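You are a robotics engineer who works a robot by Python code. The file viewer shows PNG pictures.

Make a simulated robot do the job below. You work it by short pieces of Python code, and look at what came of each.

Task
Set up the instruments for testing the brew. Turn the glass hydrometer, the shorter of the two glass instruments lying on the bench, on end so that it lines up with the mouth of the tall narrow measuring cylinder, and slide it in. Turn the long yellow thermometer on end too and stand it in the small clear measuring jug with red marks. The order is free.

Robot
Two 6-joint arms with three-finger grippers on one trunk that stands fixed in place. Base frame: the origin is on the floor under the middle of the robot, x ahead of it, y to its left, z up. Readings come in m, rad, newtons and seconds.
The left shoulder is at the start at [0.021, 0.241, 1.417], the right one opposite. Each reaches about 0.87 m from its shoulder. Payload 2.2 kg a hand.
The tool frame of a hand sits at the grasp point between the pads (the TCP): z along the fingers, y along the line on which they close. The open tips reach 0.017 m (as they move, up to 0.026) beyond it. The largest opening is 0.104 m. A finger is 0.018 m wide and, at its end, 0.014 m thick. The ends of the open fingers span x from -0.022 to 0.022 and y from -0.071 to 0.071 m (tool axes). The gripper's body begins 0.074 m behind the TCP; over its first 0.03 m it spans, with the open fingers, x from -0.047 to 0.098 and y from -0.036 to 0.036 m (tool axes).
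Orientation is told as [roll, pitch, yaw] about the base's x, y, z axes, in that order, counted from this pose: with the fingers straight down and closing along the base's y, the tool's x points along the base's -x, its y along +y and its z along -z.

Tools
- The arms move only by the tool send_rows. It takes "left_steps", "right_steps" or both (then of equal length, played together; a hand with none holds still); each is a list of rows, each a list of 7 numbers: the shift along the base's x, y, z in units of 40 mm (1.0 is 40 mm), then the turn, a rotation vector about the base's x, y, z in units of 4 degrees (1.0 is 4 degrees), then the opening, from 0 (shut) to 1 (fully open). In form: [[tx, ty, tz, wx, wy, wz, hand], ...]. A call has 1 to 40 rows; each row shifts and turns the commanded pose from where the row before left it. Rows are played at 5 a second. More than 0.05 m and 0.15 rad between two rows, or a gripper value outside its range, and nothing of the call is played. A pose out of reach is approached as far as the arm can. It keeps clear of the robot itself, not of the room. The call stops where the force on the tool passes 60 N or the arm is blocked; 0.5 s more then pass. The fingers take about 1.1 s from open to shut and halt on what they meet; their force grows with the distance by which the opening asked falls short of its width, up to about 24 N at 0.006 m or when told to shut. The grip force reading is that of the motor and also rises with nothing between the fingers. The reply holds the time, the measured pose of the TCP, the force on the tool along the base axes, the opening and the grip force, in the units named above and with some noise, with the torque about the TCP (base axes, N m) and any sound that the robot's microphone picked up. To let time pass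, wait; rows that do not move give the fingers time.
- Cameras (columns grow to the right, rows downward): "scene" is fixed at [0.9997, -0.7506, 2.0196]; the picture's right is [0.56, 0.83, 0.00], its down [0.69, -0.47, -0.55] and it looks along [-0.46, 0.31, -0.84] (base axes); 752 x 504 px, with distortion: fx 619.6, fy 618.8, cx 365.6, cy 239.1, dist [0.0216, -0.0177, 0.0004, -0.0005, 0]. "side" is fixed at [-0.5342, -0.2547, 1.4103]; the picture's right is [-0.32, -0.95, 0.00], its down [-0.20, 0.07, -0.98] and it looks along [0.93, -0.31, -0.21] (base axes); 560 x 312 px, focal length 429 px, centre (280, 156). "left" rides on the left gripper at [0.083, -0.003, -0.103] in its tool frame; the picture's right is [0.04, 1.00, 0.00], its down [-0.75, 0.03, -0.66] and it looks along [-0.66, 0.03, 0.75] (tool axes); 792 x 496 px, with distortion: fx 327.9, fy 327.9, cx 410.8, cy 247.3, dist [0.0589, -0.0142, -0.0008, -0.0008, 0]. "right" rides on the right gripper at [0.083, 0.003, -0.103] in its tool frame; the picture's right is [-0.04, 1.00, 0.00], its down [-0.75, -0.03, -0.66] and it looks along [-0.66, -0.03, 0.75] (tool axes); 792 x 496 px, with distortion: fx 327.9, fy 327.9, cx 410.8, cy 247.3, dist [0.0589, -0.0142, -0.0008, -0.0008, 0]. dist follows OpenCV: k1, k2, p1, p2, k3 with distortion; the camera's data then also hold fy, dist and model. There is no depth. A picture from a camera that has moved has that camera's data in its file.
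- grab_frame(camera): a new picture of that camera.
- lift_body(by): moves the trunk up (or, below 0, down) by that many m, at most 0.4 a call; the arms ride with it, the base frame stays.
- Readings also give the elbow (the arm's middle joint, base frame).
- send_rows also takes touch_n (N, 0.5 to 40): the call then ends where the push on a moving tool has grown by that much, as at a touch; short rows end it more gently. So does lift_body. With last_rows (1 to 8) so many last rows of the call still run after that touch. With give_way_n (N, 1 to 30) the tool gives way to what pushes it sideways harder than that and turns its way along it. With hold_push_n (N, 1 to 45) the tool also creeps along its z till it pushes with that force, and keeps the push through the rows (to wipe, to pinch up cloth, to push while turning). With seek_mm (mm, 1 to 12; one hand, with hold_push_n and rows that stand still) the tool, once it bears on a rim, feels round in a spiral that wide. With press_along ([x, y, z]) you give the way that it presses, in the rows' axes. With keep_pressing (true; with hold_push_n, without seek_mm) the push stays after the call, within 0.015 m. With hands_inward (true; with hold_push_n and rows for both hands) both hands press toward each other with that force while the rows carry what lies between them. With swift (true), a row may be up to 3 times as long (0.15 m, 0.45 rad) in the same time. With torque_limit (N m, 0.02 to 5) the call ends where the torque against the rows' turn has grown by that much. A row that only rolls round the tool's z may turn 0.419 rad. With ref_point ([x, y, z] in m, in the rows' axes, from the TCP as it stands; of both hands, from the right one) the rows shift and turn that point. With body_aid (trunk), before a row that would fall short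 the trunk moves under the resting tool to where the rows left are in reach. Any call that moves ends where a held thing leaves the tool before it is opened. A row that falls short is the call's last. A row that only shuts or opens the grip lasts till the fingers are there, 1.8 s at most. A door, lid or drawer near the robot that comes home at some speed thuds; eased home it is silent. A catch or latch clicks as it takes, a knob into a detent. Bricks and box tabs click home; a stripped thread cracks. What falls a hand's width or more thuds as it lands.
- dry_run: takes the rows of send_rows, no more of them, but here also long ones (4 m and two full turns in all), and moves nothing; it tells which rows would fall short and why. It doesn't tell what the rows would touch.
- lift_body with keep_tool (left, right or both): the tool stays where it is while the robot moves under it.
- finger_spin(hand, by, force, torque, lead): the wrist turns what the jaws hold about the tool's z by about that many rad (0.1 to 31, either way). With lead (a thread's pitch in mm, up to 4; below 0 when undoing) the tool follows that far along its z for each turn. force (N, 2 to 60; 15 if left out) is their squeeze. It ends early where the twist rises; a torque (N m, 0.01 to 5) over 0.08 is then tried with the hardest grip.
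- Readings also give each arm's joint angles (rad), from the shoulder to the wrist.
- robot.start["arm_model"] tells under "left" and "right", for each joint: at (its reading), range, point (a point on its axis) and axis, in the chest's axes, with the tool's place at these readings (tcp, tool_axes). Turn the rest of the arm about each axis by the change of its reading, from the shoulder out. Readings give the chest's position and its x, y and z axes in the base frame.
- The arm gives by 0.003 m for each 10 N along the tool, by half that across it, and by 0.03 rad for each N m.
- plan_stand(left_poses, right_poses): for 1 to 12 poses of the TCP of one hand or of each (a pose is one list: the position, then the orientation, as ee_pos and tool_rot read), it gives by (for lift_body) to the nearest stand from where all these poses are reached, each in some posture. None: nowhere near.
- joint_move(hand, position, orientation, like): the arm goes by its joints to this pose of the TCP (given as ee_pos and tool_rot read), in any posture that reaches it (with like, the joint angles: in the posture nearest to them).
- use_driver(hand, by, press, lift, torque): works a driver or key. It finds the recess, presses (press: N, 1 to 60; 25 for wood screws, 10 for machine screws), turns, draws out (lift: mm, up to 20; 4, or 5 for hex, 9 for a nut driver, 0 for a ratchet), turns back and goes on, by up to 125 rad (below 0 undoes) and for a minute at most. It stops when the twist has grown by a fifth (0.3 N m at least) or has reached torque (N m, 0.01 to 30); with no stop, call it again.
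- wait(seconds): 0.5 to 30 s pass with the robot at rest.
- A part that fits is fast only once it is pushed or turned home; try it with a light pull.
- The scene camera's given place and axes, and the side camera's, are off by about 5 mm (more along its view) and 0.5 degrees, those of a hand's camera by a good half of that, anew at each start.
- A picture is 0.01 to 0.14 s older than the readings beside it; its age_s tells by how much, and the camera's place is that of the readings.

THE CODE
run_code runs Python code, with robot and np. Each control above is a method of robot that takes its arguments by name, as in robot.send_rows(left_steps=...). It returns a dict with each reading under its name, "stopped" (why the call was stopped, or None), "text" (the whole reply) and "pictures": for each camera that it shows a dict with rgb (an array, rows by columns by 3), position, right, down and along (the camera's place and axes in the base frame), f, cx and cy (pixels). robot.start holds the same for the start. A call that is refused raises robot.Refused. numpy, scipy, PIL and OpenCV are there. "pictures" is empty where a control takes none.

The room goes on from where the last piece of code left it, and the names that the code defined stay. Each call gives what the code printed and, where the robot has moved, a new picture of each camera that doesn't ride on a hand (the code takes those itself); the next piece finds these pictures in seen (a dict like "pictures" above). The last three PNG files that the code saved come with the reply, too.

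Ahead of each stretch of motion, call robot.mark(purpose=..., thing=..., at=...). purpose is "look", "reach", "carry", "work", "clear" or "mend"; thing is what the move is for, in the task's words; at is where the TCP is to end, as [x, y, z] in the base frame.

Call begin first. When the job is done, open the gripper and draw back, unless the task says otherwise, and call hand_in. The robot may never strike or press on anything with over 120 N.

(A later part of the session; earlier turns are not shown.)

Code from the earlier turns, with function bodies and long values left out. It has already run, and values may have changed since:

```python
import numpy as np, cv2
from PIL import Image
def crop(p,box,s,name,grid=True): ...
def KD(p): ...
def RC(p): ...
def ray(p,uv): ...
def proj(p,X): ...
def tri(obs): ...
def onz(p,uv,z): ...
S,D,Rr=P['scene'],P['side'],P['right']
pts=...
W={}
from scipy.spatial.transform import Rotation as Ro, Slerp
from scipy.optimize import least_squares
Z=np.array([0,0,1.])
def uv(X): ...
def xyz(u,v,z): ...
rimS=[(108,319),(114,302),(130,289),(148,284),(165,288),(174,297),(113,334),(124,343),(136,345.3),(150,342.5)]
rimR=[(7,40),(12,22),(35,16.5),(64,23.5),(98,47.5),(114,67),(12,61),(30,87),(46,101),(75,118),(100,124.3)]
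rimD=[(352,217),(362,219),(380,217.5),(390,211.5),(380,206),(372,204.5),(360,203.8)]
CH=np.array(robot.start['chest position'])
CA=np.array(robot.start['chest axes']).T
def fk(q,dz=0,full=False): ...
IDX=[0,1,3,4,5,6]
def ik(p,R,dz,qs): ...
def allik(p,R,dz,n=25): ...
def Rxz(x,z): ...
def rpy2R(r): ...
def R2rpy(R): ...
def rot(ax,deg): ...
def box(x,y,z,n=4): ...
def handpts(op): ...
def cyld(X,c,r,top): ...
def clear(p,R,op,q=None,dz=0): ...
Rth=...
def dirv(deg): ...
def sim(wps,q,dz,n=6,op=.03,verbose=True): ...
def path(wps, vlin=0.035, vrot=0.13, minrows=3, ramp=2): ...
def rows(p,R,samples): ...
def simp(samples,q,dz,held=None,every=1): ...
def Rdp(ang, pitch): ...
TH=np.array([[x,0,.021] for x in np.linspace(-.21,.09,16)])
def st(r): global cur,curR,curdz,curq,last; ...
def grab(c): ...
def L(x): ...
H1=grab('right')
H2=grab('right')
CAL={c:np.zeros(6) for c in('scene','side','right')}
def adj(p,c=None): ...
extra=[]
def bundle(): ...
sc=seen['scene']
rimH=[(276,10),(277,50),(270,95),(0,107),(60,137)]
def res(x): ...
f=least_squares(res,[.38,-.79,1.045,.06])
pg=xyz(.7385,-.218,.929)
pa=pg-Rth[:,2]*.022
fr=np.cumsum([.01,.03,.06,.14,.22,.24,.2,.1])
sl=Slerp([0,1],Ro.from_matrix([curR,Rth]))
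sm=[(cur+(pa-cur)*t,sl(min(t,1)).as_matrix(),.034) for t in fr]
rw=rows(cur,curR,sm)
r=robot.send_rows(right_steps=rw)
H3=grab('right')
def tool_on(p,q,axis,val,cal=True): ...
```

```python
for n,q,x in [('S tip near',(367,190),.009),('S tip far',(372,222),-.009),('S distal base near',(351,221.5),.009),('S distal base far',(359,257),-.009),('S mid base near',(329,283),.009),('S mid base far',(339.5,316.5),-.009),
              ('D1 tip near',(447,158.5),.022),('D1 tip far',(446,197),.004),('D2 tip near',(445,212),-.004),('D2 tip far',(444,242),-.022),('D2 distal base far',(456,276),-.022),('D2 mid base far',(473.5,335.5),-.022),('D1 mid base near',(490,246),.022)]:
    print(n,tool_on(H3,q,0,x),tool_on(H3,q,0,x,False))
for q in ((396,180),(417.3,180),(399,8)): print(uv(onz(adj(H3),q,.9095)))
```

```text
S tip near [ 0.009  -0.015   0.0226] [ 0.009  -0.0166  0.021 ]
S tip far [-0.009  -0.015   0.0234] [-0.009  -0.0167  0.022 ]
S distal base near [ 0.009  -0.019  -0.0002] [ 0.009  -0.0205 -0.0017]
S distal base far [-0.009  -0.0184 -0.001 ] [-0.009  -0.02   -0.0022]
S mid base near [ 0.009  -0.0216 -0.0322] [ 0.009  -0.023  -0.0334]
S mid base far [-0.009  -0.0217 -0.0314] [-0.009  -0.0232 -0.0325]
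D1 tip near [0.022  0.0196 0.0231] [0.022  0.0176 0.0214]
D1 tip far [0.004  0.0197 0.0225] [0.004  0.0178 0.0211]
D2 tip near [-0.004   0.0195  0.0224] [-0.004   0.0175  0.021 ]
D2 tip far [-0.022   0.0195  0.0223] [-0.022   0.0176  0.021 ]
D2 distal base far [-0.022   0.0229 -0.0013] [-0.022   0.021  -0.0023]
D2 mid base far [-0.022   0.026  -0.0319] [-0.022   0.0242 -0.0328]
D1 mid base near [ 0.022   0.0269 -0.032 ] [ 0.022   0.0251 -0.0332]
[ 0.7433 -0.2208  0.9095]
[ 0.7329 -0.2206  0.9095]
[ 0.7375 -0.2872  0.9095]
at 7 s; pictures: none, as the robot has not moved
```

```python
tips=[((367,190),.009,-.0173),((372,222),-.009,-.0173),((447,158.5),.022,.0173),((446,197),.004,.0173),((445,212),-.004,.0173),((444,242),-.022,.0173)]
def fing(C,X):
    p=adj(H3,C['right']);T=np.array([tool_on(p,q,0,x,False) for q,x,y in tips])
    return list((T[:,1]-[t[2] for t in tips])/.0004)+list((T[:,2]-T[:,2].mean())/.0005)+[(T[:,2].mean()-.024)/.0015]
extra.append(fing)
pts['th_bulb'].append((H3,(416.4,381.8)))
bundle()
a=(onz(adj(H3),(396,180),.9095)+onz(adj(H3),(417.3,180),.9095))/2;print(uv(a))
tgt=xyz(uv(a)[0]-.0012,-.2175,.9245)
n=9
fr=np.cumsum([5,5,4,3,2,2,1.5,1.5,1.2]);fr/=fr[-1]
sm=[(cur+(tgt-cur)*t,curR,.026) for t in fr]
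r=robot.send_rows(right_steps=rows(cur,curR,sm)+[[0,0,.0012/.04,0,0,0,.25]],touch_n=2.5,last_rows=1);st(r);print(r['text'])
H4=grab('right');H4['cam']='right';Image.fromarray(H4['rgb']).save('a.png')
```

```text
scene [ 0.0004  0.0001 -0.     -0.006   0.0013  0.0044]
side [ 0.0013 -0.0018 -0.0005  0.0006 -0.0028 -0.0005]
right [-0.0015 -0.0014  0.0009  0.0002 -0.0072 -0.0001]
hyd_tip [0.7214 0.0993 0.9117] [0.4, 0.5, 0.5, 0.3, 0.2]
hyd_top [0.9206 0.1006 0.9108] [0.0, 0.5, 0.3, 0.2, 0.4]
hyd_neck [0.8211 0.1004 0.9114] [0.2, 0.3, 0.3, 0.2, 0.2]
th_bulb [ 0.7411 -0.0177  0.9075] [0.2, 0.3, 0.2, 0.3, 0.2, 0.3]
th_cap [ 0.7414 -0.29    0.9089] [0.2, 0.1, 0.1]
cyl_mouth [ 0.8016 -0.0186  1.1517] [0.1, 0.3, 2.0, 1.7]
cyl_base [ 0.8014 -0.0189  0.9054] [0.3, 0.3, 0.6, 0.3, 0.2]
spout [ 0.8311 -0.2292  1.0459] [0.8, 0.3, 1.9, 1.4, 0.7]
hyd_col [0.7414 0.1    0.9117] [0.2, 0.4, 0.1, 0.3]
[ 0.7403 -0.221   0.9095]
t 8.9 stopped stopped in row 10 (right hand): the force on the tool changed by as much as was asked; the commanded pose now lies on the row's line, as far along as the tool got uv [ 0.739  -0.2181  0.9273] x [-0.0004 -1.      0.004 ] z [ 0.053  -0.004  -0.9986] F [-0.5, -1.2, 1.0] M [0.01, 0.0, -0.02] op 0.0263 ff 0.0 q [ 0.07   1.197  1.297  1.169 -1.471 -1.038] dz -0.124
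t: 8.9
left_ee_pos: [0.6137, 0.2403, 0.995]
left_tool_rot: [0.001, 0.0, 0.0]
left_wrist_force: [0.6, -0.6, -0.3]
left_moment: [0.03, 0.0, 0.0]
left_opening: 0.1041
left_finger_force: 0.0
left_joint angles: [0.922, 0.0, 0.0, 1.108, 0.0, -2.007, 0.0]
left_elbow: [0.312, 0.2422, 1.102]
right_ee_pos: [0.3683, -0.6768, 0.9273]
right_tool_rot: [-0.053, 0.004, 0.785]
right_wrist_force: [-0.5, -1.2, 1.0]
right_moment: [0.01, 0.0, -0.02]
right_opening: 0.0263
right_finger_force: 0.0
right_joint angles: [0.07, 1.197, 0.0, 1.297, 1.169, -1.471, -1.038]
right_elbow: [0.0603, -0.563, 1.1708]
right joints allow a turn about the tool's z of: [4.014, -1.92]
trunk travel left (down, up): [-0.484, 0.258]
chest position: [0.0063, -0.0007, 1.2926]
chest axes: [[0.9997, 0.0, -0.0241], [0.0, 1.0, 0.0001], [0.0241, -0.0001, 0.9997]]
stopped in row 10 (right hand): the force on the tool changed by as much as was asked; the commanded pose now lies on the row's line, as far along as the tool got
at 9 s; pictures: scene, side, a.png
```

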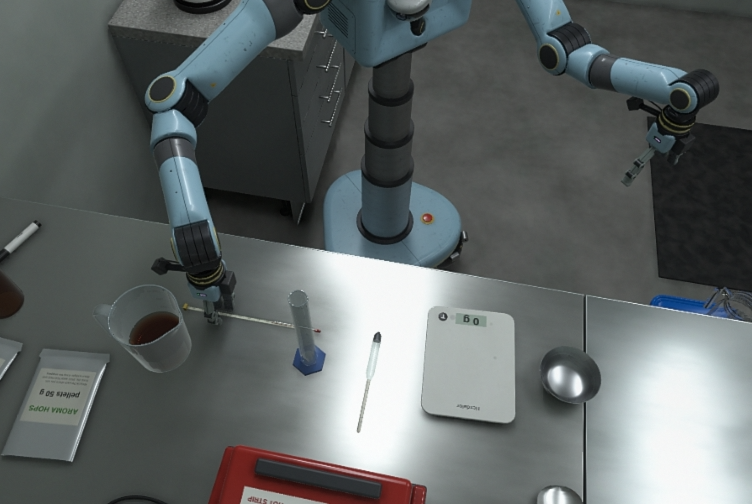

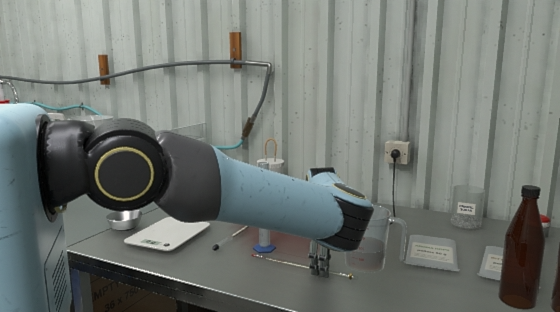

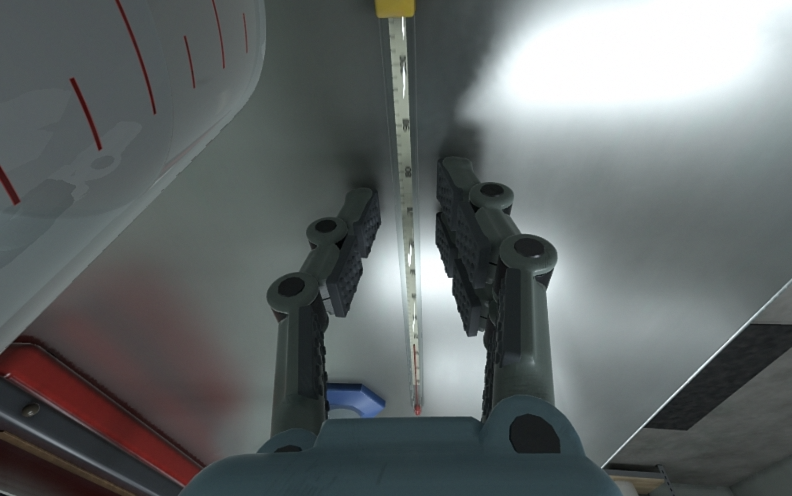

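```python
def st(r):
    global cur,curR,curq,curdz,last,CH,CA
    last=r;cur=np.array(r['right_ee_pos']);curR=rpy2R(r['right_tool_rot']);curq=np.array(r['right_joint angles']);CH=np.array(r['chest position']);CA=np.array(r['chest axes']).T;curdz=0
    print('t',r['t'],'stopped',r['stopped'],'uv',uv(cur),'x',uv(curR[:,0]),'z',uv(curR[:,2]),'F',r['right_wrist_force'],'M',r['right_moment'],'op',r['right_opening'],'ff',r['right_finger_force'],'q',curq[IDX],'chest',CH)
def hand():
    p=grab('right');p['cam']='right';p['tcp']=cur.copy();p['R']=curR.copy();return p
GT=.005
r=robot.send_rows(right_steps=[[0,0,0,0,0,0,GT/.104]]*2);st(r)
H5=hand();Image.fromarray(H5['rgb']).save('a.png')
print(fk(curq)[0]-cur)
f=least_squares(res,[.38,-.79,1.045,.06]);print('jug',f.x,uv(f.x[:3]));JUG=f.x[:2].copy();CYL=W['cyl_mouth'][:2].copy();J3=np.r_[JUG,0]
ANG=48;d=dirv(ANG)
sm=path([(cur,curR,GT),(cur-curR[:,2]*.05,curR,GT),(xyz(.722,-.218,1.06),Rdp(20,11),GT),(xyz(.752,-.238,1.19),Rdp(50,52),GT),(J3-d*.05+Z*1.285,Rdp(ANG,90),GT)])
simp(sm,curq,0,TH);
print(robot.dry_run(right_steps=rows(cur,curR,sm))['text'])
```

```text
t 10.2 stopped None uv [ 0.7387 -0.218   0.9271] x [-0.0014 -1.      0.003 ] z [ 0.051  -0.0031 -0.9987] F [-0.2, -0.2, 0.0] M [-0.01, 0.01, -0.04] op 0.0119 ff 15.7 q [ 0.068  1.197  1.297  1.169 -1.471 -1.037] chest [ 0.0063 -0.0008  1.2926]
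[-0.0009 -0.0004  0.0007]
jug [ 0.3758 -0.799   1.0461  0.0585] [ 0.8307 -0.2992  1.0461]
0 [ 0.738 -0.218  0.939] [ 0.07  1.22  1.31  1.19 -1.48 -1.03] e0.000 st0.02 jug0.02 cyl0.129 bench0.012 arm0.064 held[0.03  0.047 0.017]
1 [ 0.737 -0.218  0.962] [ 0.04  1.29  1.35  1.26 -1.48 -1.  ] e0.000 st0.07 jug0.02 cyl0.13 bench0.035 arm0.085 held[0.031 0.048 0.04 ]
2 [ 0.734 -0.218  0.996] [-0.02  1.41  1.4   1.38 -1.47 -0.98] e0.000 st0.12 jug0.028 cyl0.13 bench0.069 arm0.119 held[0.032 0.057 0.072]
3 [ 0.728 -0.218  1.023] [-0.05  1.49  1.45  1.41 -1.5  -1.04] e0.000 st0.08 jug0.033 cyl0.127 bench0.094 arm0.147 held[0.027 0.085 0.086]
4 [ 0.724 -0.218  1.042] [-0.01  1.5   1.49  1.37 -1.58 -1.12] e0.000 st0.08 jug0.037 cyl0.127 bench0.113 arm0.151 held[0.021 0.11  0.093]
5 [ 0.722 -0.218  1.064] [ 0.12  1.43  1.53  1.24 -1.74 -1.22] e0.000 st0.16 jug0.042 cyl0.127 bench0.134 arm0.153 held[0.021 0.13  0.101]
6 [ 0.724 -0.219  1.087] [ 0.19  1.41  1.57  1.13 -1.84 -1.31] e0.000 st0.11 jug0.045 cyl0.131 bench0.156 arm0.159 held[0.043 0.144 0.107]
7 [ 0.727 -0.221  1.106] [ 0.19  1.44  1.63  1.07 -1.84 -1.36] e0.000 st0.06 jug0.056 cyl0.136 bench0.174 arm0.167 held[0.063 0.155 0.108]
8 [ 0.731 -0.224  1.123] [ 0.08  1.57  1.69  1.11 -1.74 -1.36] e0.001 st0.13 jug0.071 cyl0.143 bench0.19 arm0.175 held[0.078 0.164 0.108]
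9 [ 0.735 -0.227  1.14 ] [ 0.1   1.57  1.73  1.01 -1.76 -1.42] e0.005 st0.10 jug0.083 cyl0.148 bench0.206 arm0.18 held[0.089 0.171 0.107]
10 [ 0.741 -0.231  1.156] [ 0.11  1.57  1.77  0.9  -1.77 -1.46] e0.010 st0.11 jug0.092 cyl0.153 bench0.222 arm0.185 held[0.097 0.176 0.107]
11 [ 0.747 -0.235  1.174] [ 0.11  1.57  1.81  0.79 -1.78 -1.5 ] e0.015 st0.12 jug0.103 cyl0.159 bench0.24 arm0.188 held[0.1   0.181 0.108]
12 [ 0.753 -0.239  1.194] [ 0.11  1.57  1.84  0.66 -1.8  -1.53] e0.016 st0.12 jug0.118 cyl0.164 bench0.26 arm0.191 held[0.097 0.184 0.113]
13 [ 0.76  -0.243  1.214] [ 0.1   1.57  1.86  0.53 -1.81 -1.55] e0.016 st0.13 jug0.137 cyl0.168 bench0.282 arm0.191 held[0.086 0.188 0.12 ]
14 [ 0.768 -0.249  1.233] [ 0.08  1.57  1.87  0.4  -1.81 -1.56] e0.016 st0.13 jug0.157 cyl0.17 bench0.302 arm0.188 held[0.066 0.196 0.13 ]
15 [ 0.776 -0.254  1.251] [ 0.06  1.57  1.87  0.26 -1.81 -1.57] e0.014 st0.13 jug0.177 cyl0.173 bench0.314 arm0.182 held[0.039 0.208 0.143]
16 [ 0.785 -0.26   1.269] [ 0.03  1.57  1.85  0.13 -1.8  -1.57] e0.011 st0.13 jug0.196 cyl0.172 bench0.319 arm0.173 held[0.012 0.225 0.158]
17 [ 0.791 -0.264  1.28 ] [ 0.01  1.57  1.83  0.04 -1.79 -1.56] e0.009 st0.09 jug0.194 cyl0.168 bench0.323 arm0.167 held[0.023 0.238 0.169]
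18 [ 0.794 -0.266  1.285] [ 0.    1.57  1.82 -0.   -1.78 -1.55] e0.007 st0.04 jug0.194 cyl0.167 bench0.325 arm0.164 held[0.029 0.245 0.175]
right hand would fall short: row 9, 10, 11, 12 (row 9: the arm can't take that pose from this posture; short by 0.007 m and 0.052 rad; the last pose is in reach with the trunk moved by 0.1 m; with body_aid the robot looks for a place from which the rows are in reach)
at 10 s; pictures: scene, side, a.png
```

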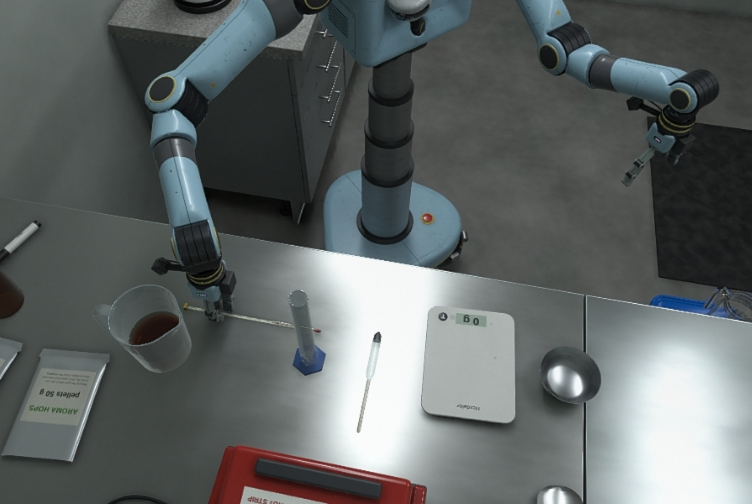

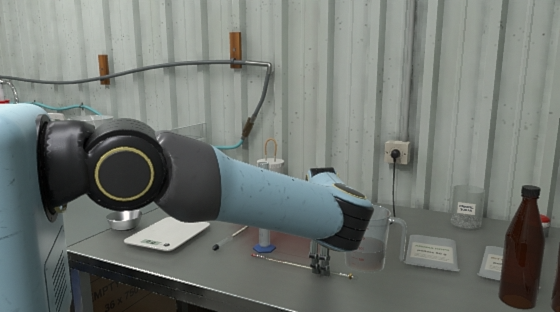

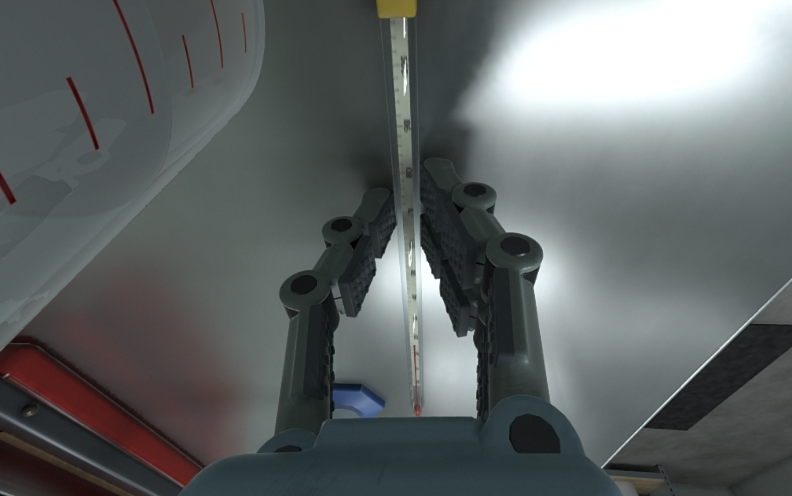

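```python
r=robot.grab_frame(camera='right');print(r['text'])
H5=hand();crop(H5,(320,130,500,310),5,'a.png')
ANG=38;d=dirv(ANG)
pA=J3-d*.045+Z*1.29;RA=Rdp(ANG,90)
qA,e=ik(pA,RA,0,[.3,1.1,0,1.7,-.4,-1.7,-1.9]);print(qA,e)
p1=xyz(.724,-.212,1.07);R1=Rdp(16,11);q1,e=ik(p1,R1,0,[.2,1.3,0,1.5,1.1,-1.8,-1.2]);print(q1,e)
wps=[(cur,curR,GT),(cur-curR[:,2]*.05,curR,GT),(p1,R1,GT)]
for t in (.33,.66):
    p,R=fk(q1+(qA-q1)*t);print(uv(p),uv(R[:,0]),uv(R[:,2]));wps.append((p,R,GT))
wps.append((pA,RA,GT))
sm=path(wps);simp(sm,curq,0,TH);
print(robot.dry_run(right_steps=rows(cur,curR,sm))['text'])
```

```text
taken
[ 0.4348  1.0972  0.      1.6793 -0.5314 -1.7765 -2.04  ] 9.70195463472834e-10
[ 0.2427  1.3382  0.      1.5028  1.1432 -1.8516 -1.1757] 1.6441619185548286e-12
[ 0.7848 -0.2435  1.1079] [ 0.3376 -0.7402  0.5816] [ 0.3942 -0.4498 -0.8014]
[ 0.8172 -0.2615  1.1871] [ 0.2142 -0.4064  0.8882] [ 0.6094 -0.6551 -0.4467]
0 [ 0.738 -0.218  0.939] [ 0.07  1.22  1.31  1.19 -1.48 -1.03] e0.000 st0.02 jug0.019 cyl0.13 bench0.012 arm0.064 held[0.03  0.047 0.017]
1 [ 0.737 -0.218  0.962] [ 0.04  1.29  1.35  1.26 -1.48 -1.  ] e0.000 st0.07 jug0.02 cyl0.13 bench0.035 arm0.085 held[0.031 0.048 0.04 ]
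2 [ 0.734 -0.217  0.997] [-0.01  1.4   1.4   1.37 -1.48 -0.97] e0.000 st0.11 jug0.028 cyl0.129 bench0.07 arm0.119 held[0.032 0.055 0.072]
3 [ 0.729 -0.215  1.031] [ 0.04  1.44  1.45  1.35 -1.58 -1.03] e0.000 st0.10 jug0.034 cyl0.123 bench0.102 arm0.15 held[0.028 0.078 0.094]
4 [ 0.725 -0.213  1.058] [ 0.17  1.38  1.49  1.23 -1.75 -1.12] e0.000 st0.17 jug0.042 cyl0.119 bench0.129 arm0.152 held[0.023 0.102 0.107]
5 [ 0.726 -0.213  1.077] [ 0.29  1.3   1.51  1.06 -1.91 -1.22] e0.000 st0.18 jug0.043 cyl0.118 bench0.147 arm0.151 held[0.035 0.116 0.107]
6 [ 0.741 -0.221  1.087] [ 0.32  1.27  1.53  0.9  -1.93 -1.32] e0.000 st0.15 jug0.034 cyl0.117 bench0.155 arm0.149 held[0.04  0.112 0.097]
7 [ 0.76  -0.231  1.094] [ 0.32  1.27  1.54  0.78 -1.89 -1.38] e0.000 st0.12 jug0.033 cyl0.116 bench0.16 arm0.146 held[0.039 0.102 0.084]
8 [ 0.778 -0.24   1.102] [ 0.31  1.27  1.55  0.66 -1.84 -1.43] e0.000 st0.12 jug0.032 cyl0.117 bench0.166 arm0.142 held[0.036 0.095 0.073]
9 [ 0.79  -0.247  1.115] [ 0.31  1.25  1.57  0.52 -1.82 -1.49] e0.000 st0.14 jug0.034 cyl0.117 bench0.179 arm0.139 held[0.036 0.099 0.067]
10 [ 0.802 -0.253  1.134] [ 0.32  1.23  1.59  0.38 -1.81 -1.56] e0.000 st0.14 jug0.052 cyl0.118 bench0.198 arm0.137 held[0.035 0.11  0.069]
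11 [ 0.812 -0.258  1.156] [ 0.34  1.21  1.6   0.24 -1.8  -1.64] e0.000 st0.14 jug0.074 cyl0.119 bench0.22 arm0.137 held[0.033 0.128 0.075]
12 [ 0.817 -0.261  1.18 ] [ 0.36  1.19  1.61  0.08 -1.8  -1.72] e0.000 st0.15 jug0.1 cyl0.122 bench0.246 arm0.136 held[0.027 0.15  0.087]
13 [ 0.817 -0.262  1.205] [ 0.39  1.16  1.63 -0.08 -1.81 -1.81] e0.000 st0.16 jug0.128 cyl0.124 bench0.274 arm0.135 held[0.02  0.173 0.103]
14 [ 0.815 -0.263  1.232] [ 0.41  1.13  1.65 -0.24 -1.8  -1.89] e0.000 st0.16 jug0.158 cyl0.128 bench0.294 arm0.135 held[0.006 0.197 0.124]
15 [ 0.811 -0.264  1.261] [ 0.42  1.11  1.66 -0.39 -1.79 -1.97] e0.000 st0.15 jug0.18 cyl0.135 bench0.311 arm0.136 held[0.004 0.222 0.15 ]
16 [ 0.806 -0.264  1.28 ] [ 0.43  1.1   1.67 -0.49 -1.78 -2.02] e0.000 st0.10 jug0.191 cyl0.141 bench0.323 arm0.138 held[0.023 0.238 0.169]
17 [ 0.803 -0.264  1.29 ] [ 0.43  1.1   1.68 -0.53 -1.78 -2.04] e0.000 st0.05 jug0.197 cyl0.144 bench0.33 arm0.139 held[0.034 0.246 0.18 ]
every row is in reach
at 10 s; pictures: scene, side, a.png
```

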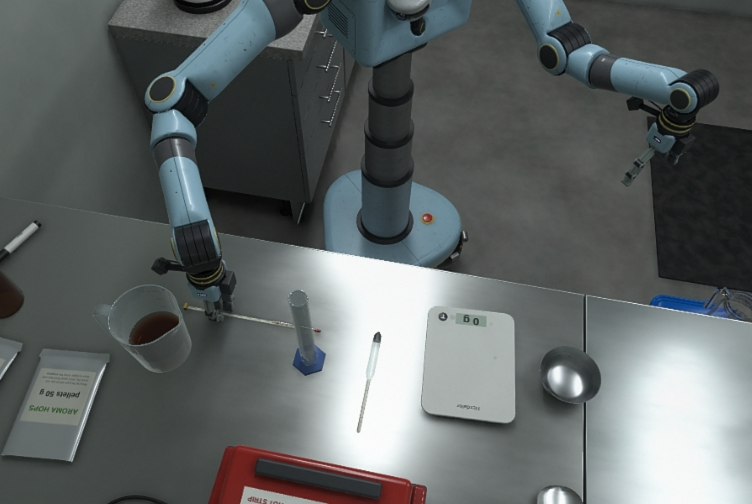

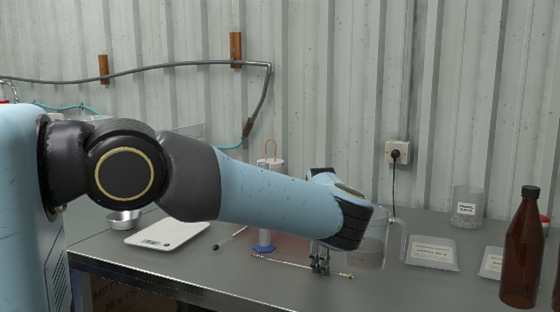

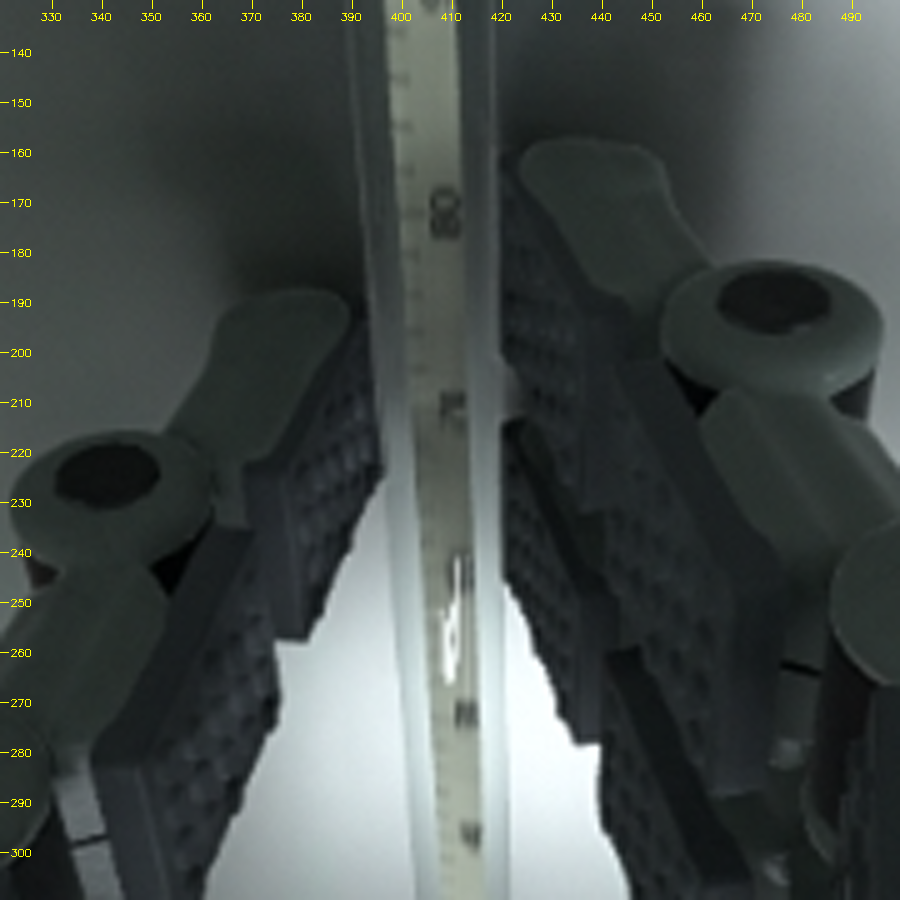

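```python
pA=J3-d*.048+Z*1.295
qA,e=ik(pA,RA,0,qA)
mid=[]
for t,off in ((.33,xyz(-.02,.002,.035)),(.66,xyz(-.025,.008,.055))):
    p,R=fk(q1+(qA-q1)*t);mid.append((p+off,R,GT))
pl0=cur-curR[:,2]*.03
sm2=path([(pl0,curR,GT),(pl0+Z*.025,curR,GT),(p1,R1,GT)]+mid+[(pA,RA,GT)]);simp(sm2,curq,0,TH);
robot.mark(purpose='carry',thing='long yellow thermometer',at=L(J3+d*.055+Z*1.09))
r=robot.send_rows(right_steps=rows(cur,curR,path([(cur,curR,GT),(pl0,curR,GT)])));st(r)
H6=hand();Image.fromarray(H6['rgb']).save('a.png')
```

```text
0 [ 0.737 -0.218  0.968] [ 0.03  1.31  1.36  1.28 -1.48 -0.99] e0.000 st0.11 jug0.02 cyl0.13 bench0.041 arm0.091 held[0.031 0.048 0.047]
1 [ 0.737 -0.218  0.99 ] [ 0.01  1.37  1.38  1.34 -1.48 -0.97] e0.000 st0.06 jug0.025 cyl0.129 bench0.063 arm0.112 held[0.031 0.049 0.068]
2 [ 0.732 -0.216  1.022] [ 0.04  1.42  1.43  1.35 -1.56 -1.02] e0.000 st0.08 jug0.031 cyl0.124 bench0.094 arm0.145 held[0.028 0.07  0.09 ]
3 [ 0.727 -0.213  1.047] [ 0.13  1.39  1.47  1.27 -1.7  -1.09] e0.000 st0.14 jug0.037 cyl0.12 bench0.119 arm0.15 held[0.024 0.094 0.101]
4 [ 0.724 -0.212  1.073] [ 0.26  1.33  1.51  1.13 -1.87 -1.19] e0.000 st0.17 jug0.045 cyl0.118 bench0.143 arm0.152 held[0.03  0.113 0.11 ]
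5 [ 0.731 -0.217  1.094] [ 0.32  1.31  1.54  0.99 -1.94 -1.27] e0.000 st0.13 jug0.046 cyl0.121 bench0.163 arm0.158 held[0.05  0.118 0.113]
6 [ 0.742 -0.225  1.11 ] [ 0.3   1.34  1.58  0.92 -1.92 -1.31] e0.000 st0.08 jug0.053 cyl0.125 bench0.176 arm0.165 held[0.061 0.116 0.109]
7 [ 0.754 -0.233  1.124] [ 0.26  1.38  1.62  0.86 -1.87 -1.33] e0.000 st0.06 jug0.061 cyl0.128 bench0.189 arm0.169 held[0.067 0.112 0.106]
8 [ 0.764 -0.24   1.142] [ 0.25  1.4   1.65  0.77 -1.85 -1.36] e0.000 st0.09 jug0.069 cyl0.132 bench0.206 arm0.173 held[0.073 0.109 0.105]
9 [ 0.772 -0.243  1.166] [ 0.3   1.36  1.68  0.61 -1.89 -1.45] e0.000 st0.16 jug0.087 cyl0.136 bench0.23 arm0.178 held[0.08  0.112 0.112]
10 [ 0.78  -0.246  1.194] [ 0.37  1.32  1.7   0.44 -1.93 -1.57] e0.000 st0.17 jug0.112 cyl0.142 bench0.258 arm0.185 held[0.085 0.12  0.123]
11 [ 0.787 -0.248  1.221] [ 0.42  1.27  1.71  0.26 -1.94 -1.7 ] e0.000 st0.18 jug0.14 cyl0.149 bench0.286 arm0.19 held[0.083 0.132 0.137]
12 [ 0.792 -0.251  1.244] [ 0.46  1.23  1.72  0.08 -1.94 -1.82] e0.000 st0.18 jug0.164 cyl0.155 bench0.31 arm0.189 held[0.072 0.149 0.149]
13 [ 0.795 -0.254  1.261] [ 0.48  1.18  1.72 -0.09 -1.92 -1.92] e0.000 st0.17 jug0.184 cyl0.156 bench0.33 arm0.182 held[0.052 0.17  0.157]
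14 [ 0.798 -0.256  1.275] [ 0.48  1.15  1.72 -0.25 -1.88 -1.99] e0.000 st0.16 jug0.201 cyl0.155 bench0.336 arm0.172 held[0.03  0.193 0.166]
15 [ 0.8   -0.259  1.287] [ 0.47  1.12  1.71 -0.4  -1.83 -2.04] e0.000 st0.15 jug0.208 cyl0.151 bench0.337 arm0.159 held[0.03  0.218 0.176]
16 [ 0.801 -0.261  1.293] [ 0.46  1.1   1.69 -0.49 -1.8  -2.05] e0.000 st0.10 jug0.204 cyl0.148 bench0.336 arm0.149 held[0.036 0.235 0.182]
17 [ 0.801 -0.261  1.295] [ 0.45  1.09  1.69 -0.54 -1.78 -2.06] e0.000 st0.05 jug0.202 cyl0.146 bench0.335 arm0.143 held[0.039 0.244 0.185]
t 11.2 stopped None uv [ 0.7363 -0.2174  0.9569] x [-0.0014 -1.      0.003 ] z [ 0.051  -0.0031 -0.9987] F [0.1, 0.0, -0.1] M [0.0, 0.03, -0.02] op 0.0124 ff 0.1 q [ 0.028  1.286  1.347  1.26  -1.471 -0.997] chest [ 0.0062 -0.0007  1.2926]
at 12 s; pictures: scene, side, a.png
```

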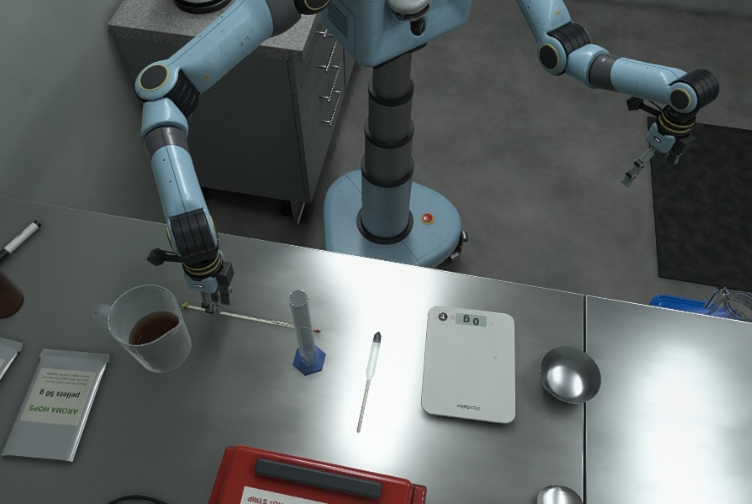

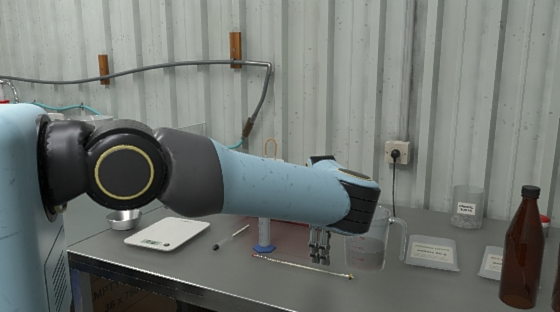

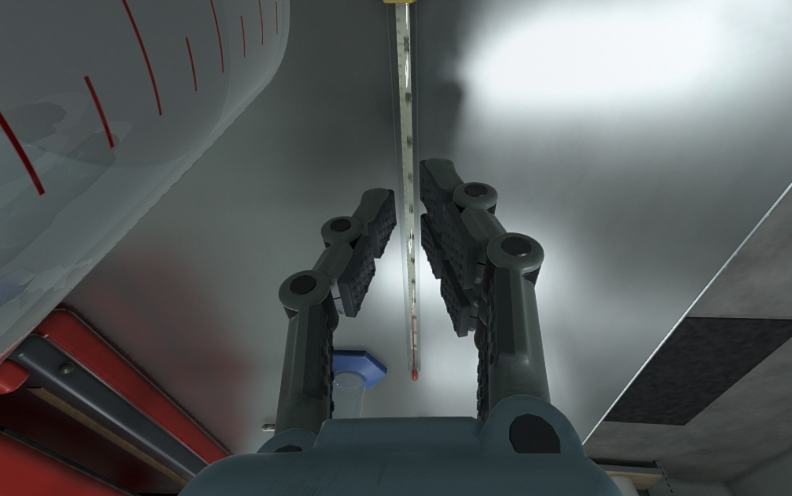

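```python
print(last['text'])
H7=hand();crop(H7,(320,130,500,310),5,'a.png');crop(H6,(320,130,500,310),5,'b.png')
print(rows(H5['tcp'],H5['R'],path([(H5['tcp'],H5['R'],GT),(pl0,H5['R'],GT)])))
crop(seen['side'],(280,200,370,290),9,'c.png')
```

```text
t: 11.2
left_ee_pos: [0.6137, 0.2402, 0.995]
left_tool_rot: [0.001, 0.0, 0.0]
left_wrist_force: [-0.7, -0.1, -0.4]
left_moment: [-0.01, 0.04, 0.0]
left_opening: 0.1041
left_finger_force: 0.0
left_joint angles: [0.922, 0.0, 0.0, 1.107, 0.0, -2.005, 0.0]
left_elbow: [0.312, 0.2422, 1.102]
right_ee_pos: [0.3669, -0.6744, 0.9569]
right_tool_rot: [-0.051, 0.003, 0.784]
right_wrist_force: [0.1, 0.0, -0.1]
right_moment: [0.0, 0.03, -0.02]
right_opening: 0.0124
right_finger_force: 0.1
right_joint angles: [0.028, 1.286, 0.0, 1.347, 1.26, -1.471, -0.997]
right_elbow: [0.057, -0.5727, 1.1929]
right joints allow a turn about the tool's z of: [4.014, -1.92]
trunk travel left (down, up): [-0.484, 0.258]
chest position: [0.0062, -0.0007, 1.2926]
chest axes: [[0.9997, 0.0, -0.0241], [0.0, 1.0, 0.0002], [0.0241, -0.0002, 0.9997]]
[[-0.006351536483041598, 0.007164895071698485, 0.18725536644624008, -4.963132769831336e-17, -4.969616689786744e-17, -1.6834507579678506e-18, 0.04807692307692308], [-0.012703072966077644, 0.014329790143383092, 0.37451073289248293, 0.0, 0.0, 0.0, 0.04807692307692308], [-0.006351536483038822, 0.007164895071692934, 0.18725536644624285, 0.0, 0.0, 0.0, 0.04807692307692308]]
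at 12 s; pictures: a.png, b.png, c.png
```

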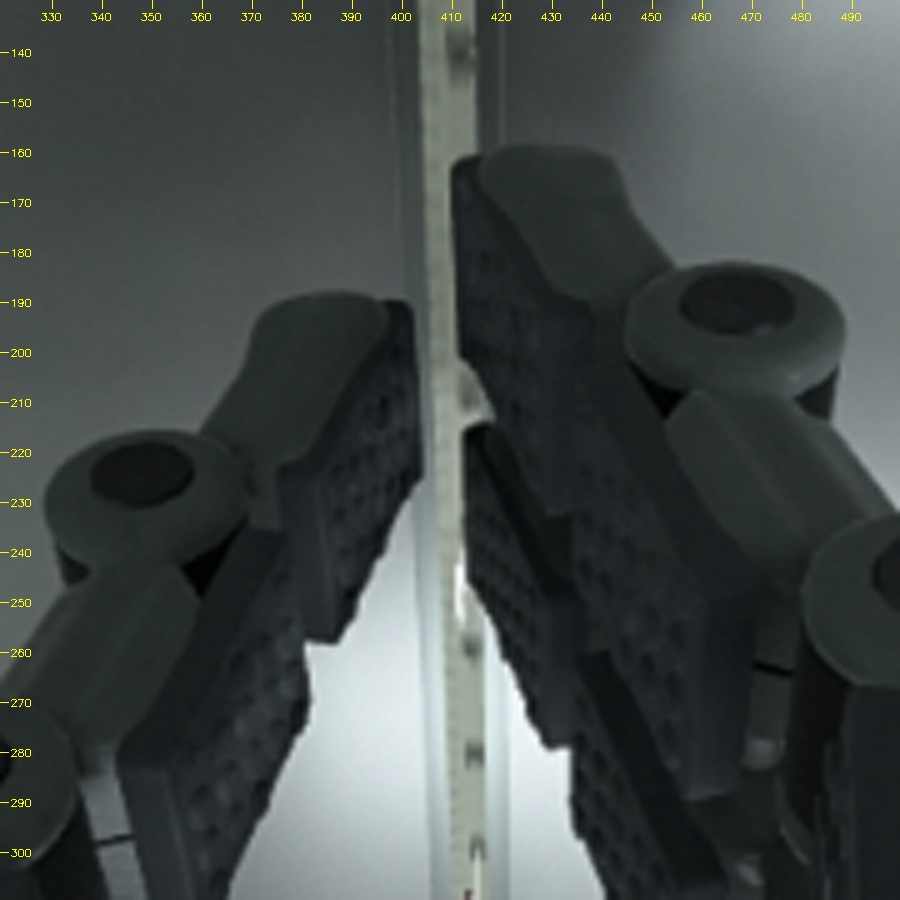

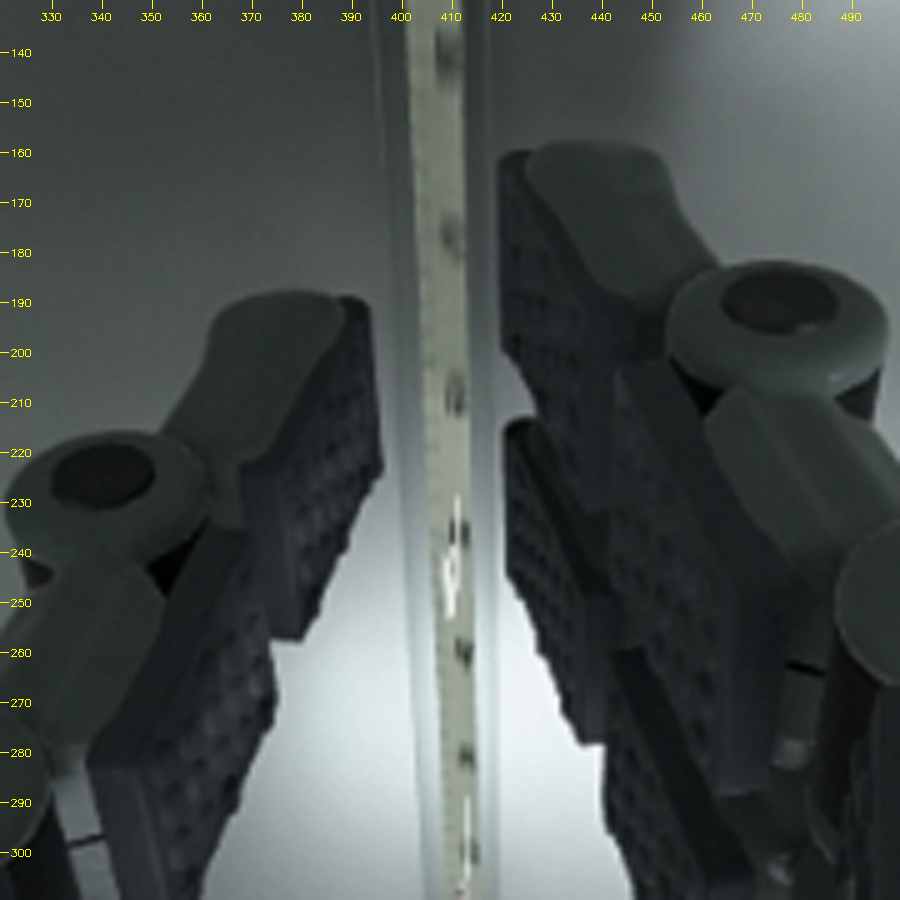

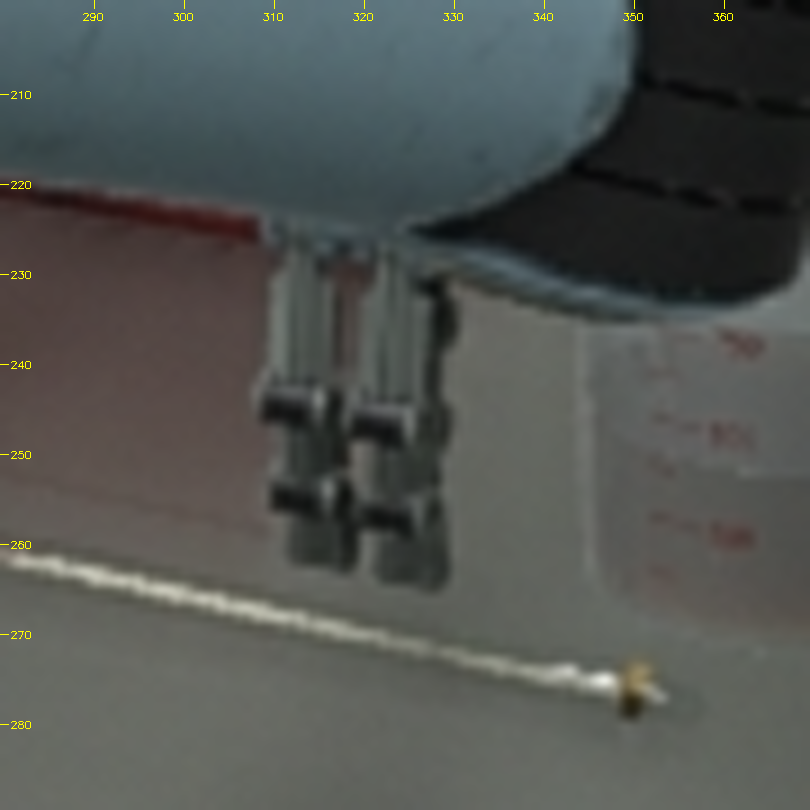

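```python
a=onz(adj(H7),(410,180),.9085);print(uv(a))
tgt=xyz(uv(a)[0]-.0012,-.218,.9272)
robot.mark(purpose='mend',thing='long yellow thermometer',at=L(tgt))
fr=np.cumsum([1,3,8,8,6,3,1.]);fr/=fr[-1]
sm=[(cur+(tgt-cur)*t,curR,.026) for t in fr]
r=robot.send_rows(right_steps=rows(cur,curR,sm),touch_n=4);st(r)
if abs(cur[2]-.9272)<.0012:
    r=robot.send_rows(right_steps=[[0,0,0,0,0,0,0]]*4);st(r)
H8=hand();crop(H8,(320,130,500,310),5,'a.png');Image.fromarray(H8['rgb']).save('b.png')
```

```text
[ 0.7397 -0.2168  0.9085]
t 14.2 stopped None uv [ 0.7404 -0.219   0.9266] x [-0.0014 -1.      0.003 ] z [ 0.051  -0.0031 -0.9987] F [0.4, -0.5, 0.9] M [0.03, 0.02, 0.0] op 0.0254 ff 0.0 q [ 0.077  1.192  1.288  1.164 -1.477 -1.045] chest [ 0.0063 -0.0008  1.2926]
t 15.6 stopped None uv [ 0.7401 -0.2187  0.9271] x [-0.0014 -1.      0.003 ] z [ 0.051  -0.0031 -0.9987] F [-0.6, 0.0, 1.2] M [0.08, -0.06, 0.0] op 0.0121 ff 23.8 q [ 0.077  1.194  1.29   1.166 -1.478 -1.044] chest [ 0.0062 -0.0006  1.2926]
at 16 s; pictures: scene, side, a.png, b.png
```

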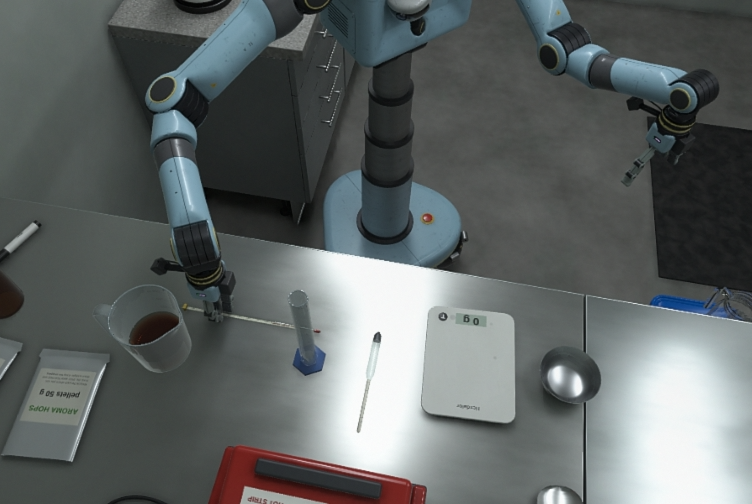

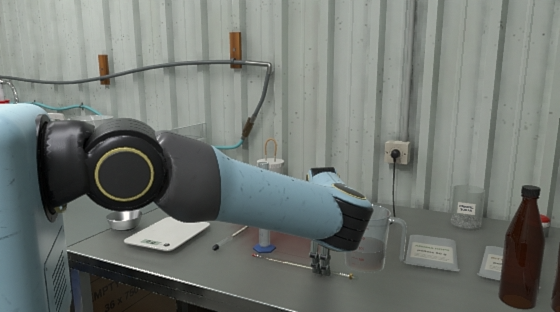

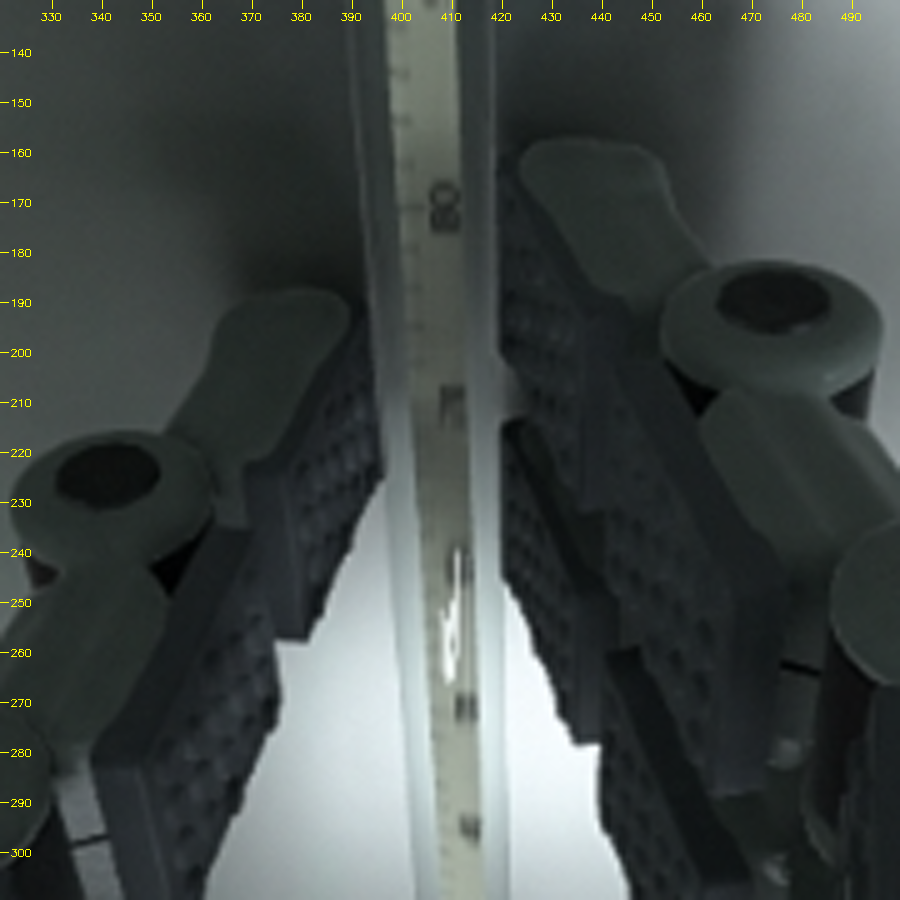

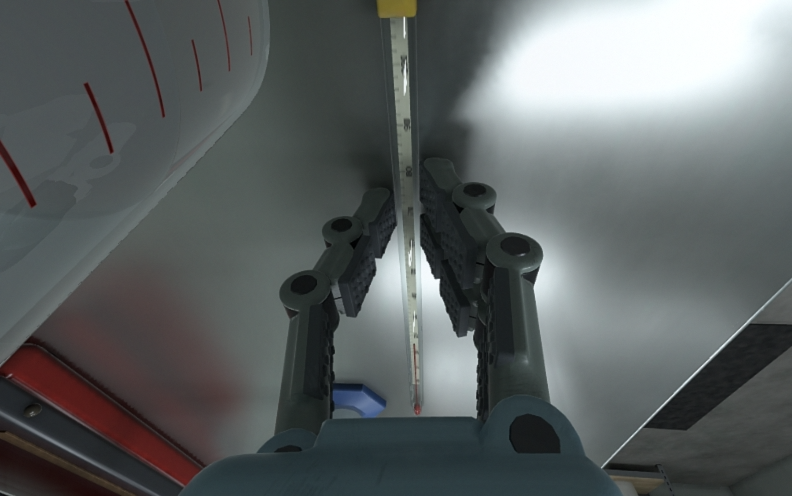

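```python
GT=0
cmd=cur.copy();cmdR=curR.copy()
def go(sm,**kw):
    global cmd,cmdR
    r=robot.send_rows(right_steps=rows(cmd,cmdR,sm),**kw);st(r)
    if r['stopped'] or 'short' in r['text']: cmd,cmdR=cur.copy(),curR.copy()
    else: cmd,cmdR=sm[-1][0].copy(),sm[-1][1].copy()
    tail=r['text'].split('chest axes')[1].split('\n')[1:]
    print('err',uv(cur-cmd),tail);return r
robot.mark(purpose='carry',thing='long yellow thermometer',at=L(J3+d*.055+Z*1.09))
pl0=cur-curR[:,2]*.025
r=go(path([(cmd,cmdR,0),(pl0,cmdR,0)],minrows=4))
H9=hand();Image.fromarray(H9['rgb']).save('a.png')
```

```text
t 16.7 stopped None uv [ 0.7372 -0.2179  0.9514] x [ 0.0006 -1.      0.003 ] z [ 0.049  -0.003  -0.9988] F [0.0, -0.3, -0.5] M [-0.01, 0.02, 0.0] op 0.0121 ff 24.5 q [ 0.047  1.264  1.333  1.236 -1.482 -1.011] chest [ 0.0063 -0.0008  1.2926]
err [-0.0017  0.0008 -0.0007] []
at 17 s; pictures: scene, side, a.png
```

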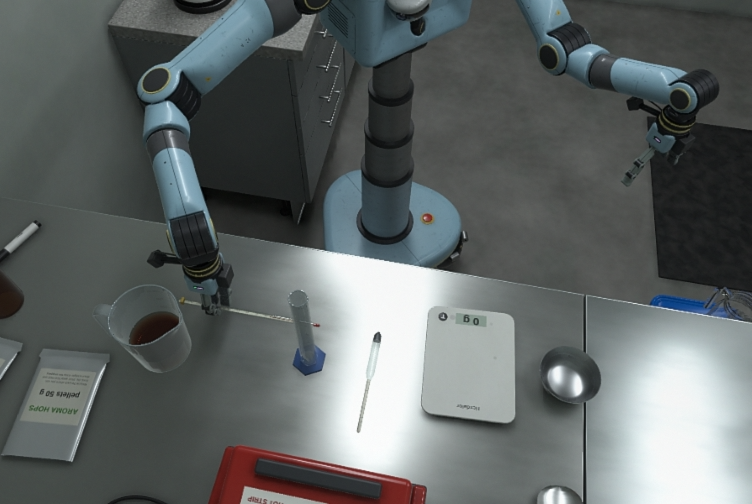

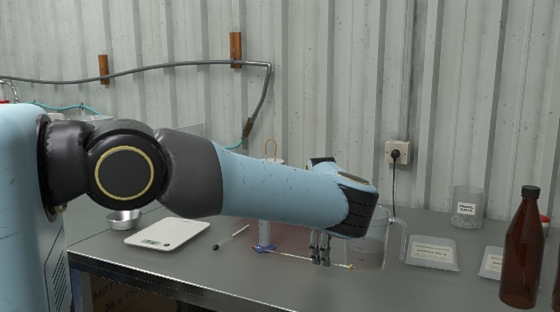

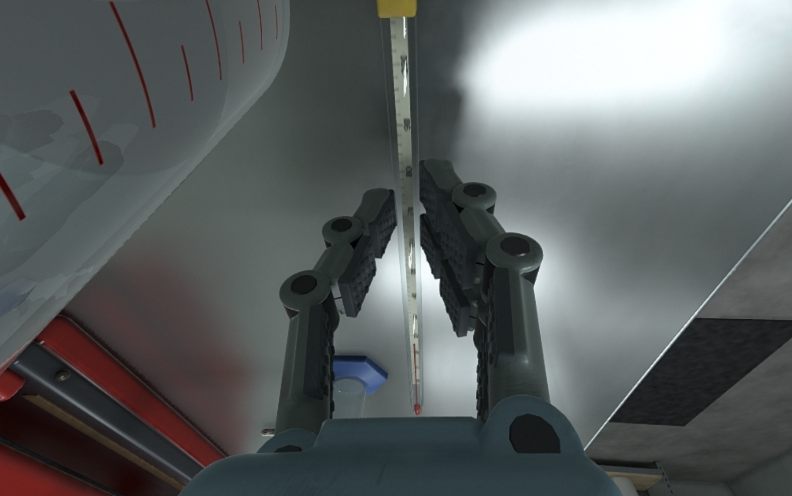

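```python
bulbT=H8['R'].T@(W['th_bulb']-H8['tcp']);capT=H8['R'].T@(W['th_cap']-H8['tcp']);print(bulbT,capT)
sm=path([(cmd,cmdR,0),(cmd+Z*.03,cmdR,0),(p1,R1,0)]+[(p,R,0) for p,R,o in mid]+[(pA,RA,0)],vlin=.03,vrot=.115)
t=robot.dry_run(right_steps=rows(cmd,cmdR,sm))['text'];print(len(sm),t)
if 'every row' in t:
    r=go(sm);H10=hand();Image.fromarray(H10['rgb']).save('a.png')
```

```text
[-0.2011  0.0003  0.019 ] [ 0.0713 -0.0004  0.0184]
20 every row is in reach
t 21.1 stopped None uv [ 0.8005 -0.2604  1.2948] x [0.0028 0.0003 1.    ] z [ 0.6136 -0.7896 -0.0015] F [1.5, 1.4, -1.2] M [-0.03, 0.01, 0.0] op 0.0121 ff 23.7 q [ 0.452  1.094  1.691 -0.538 -1.789 -2.066] chest [ 0.0067 -0.      1.2927]
err [-0.0006  0.001  -0.0002] []
at 21 s; pictures: scene, side, a.png
```

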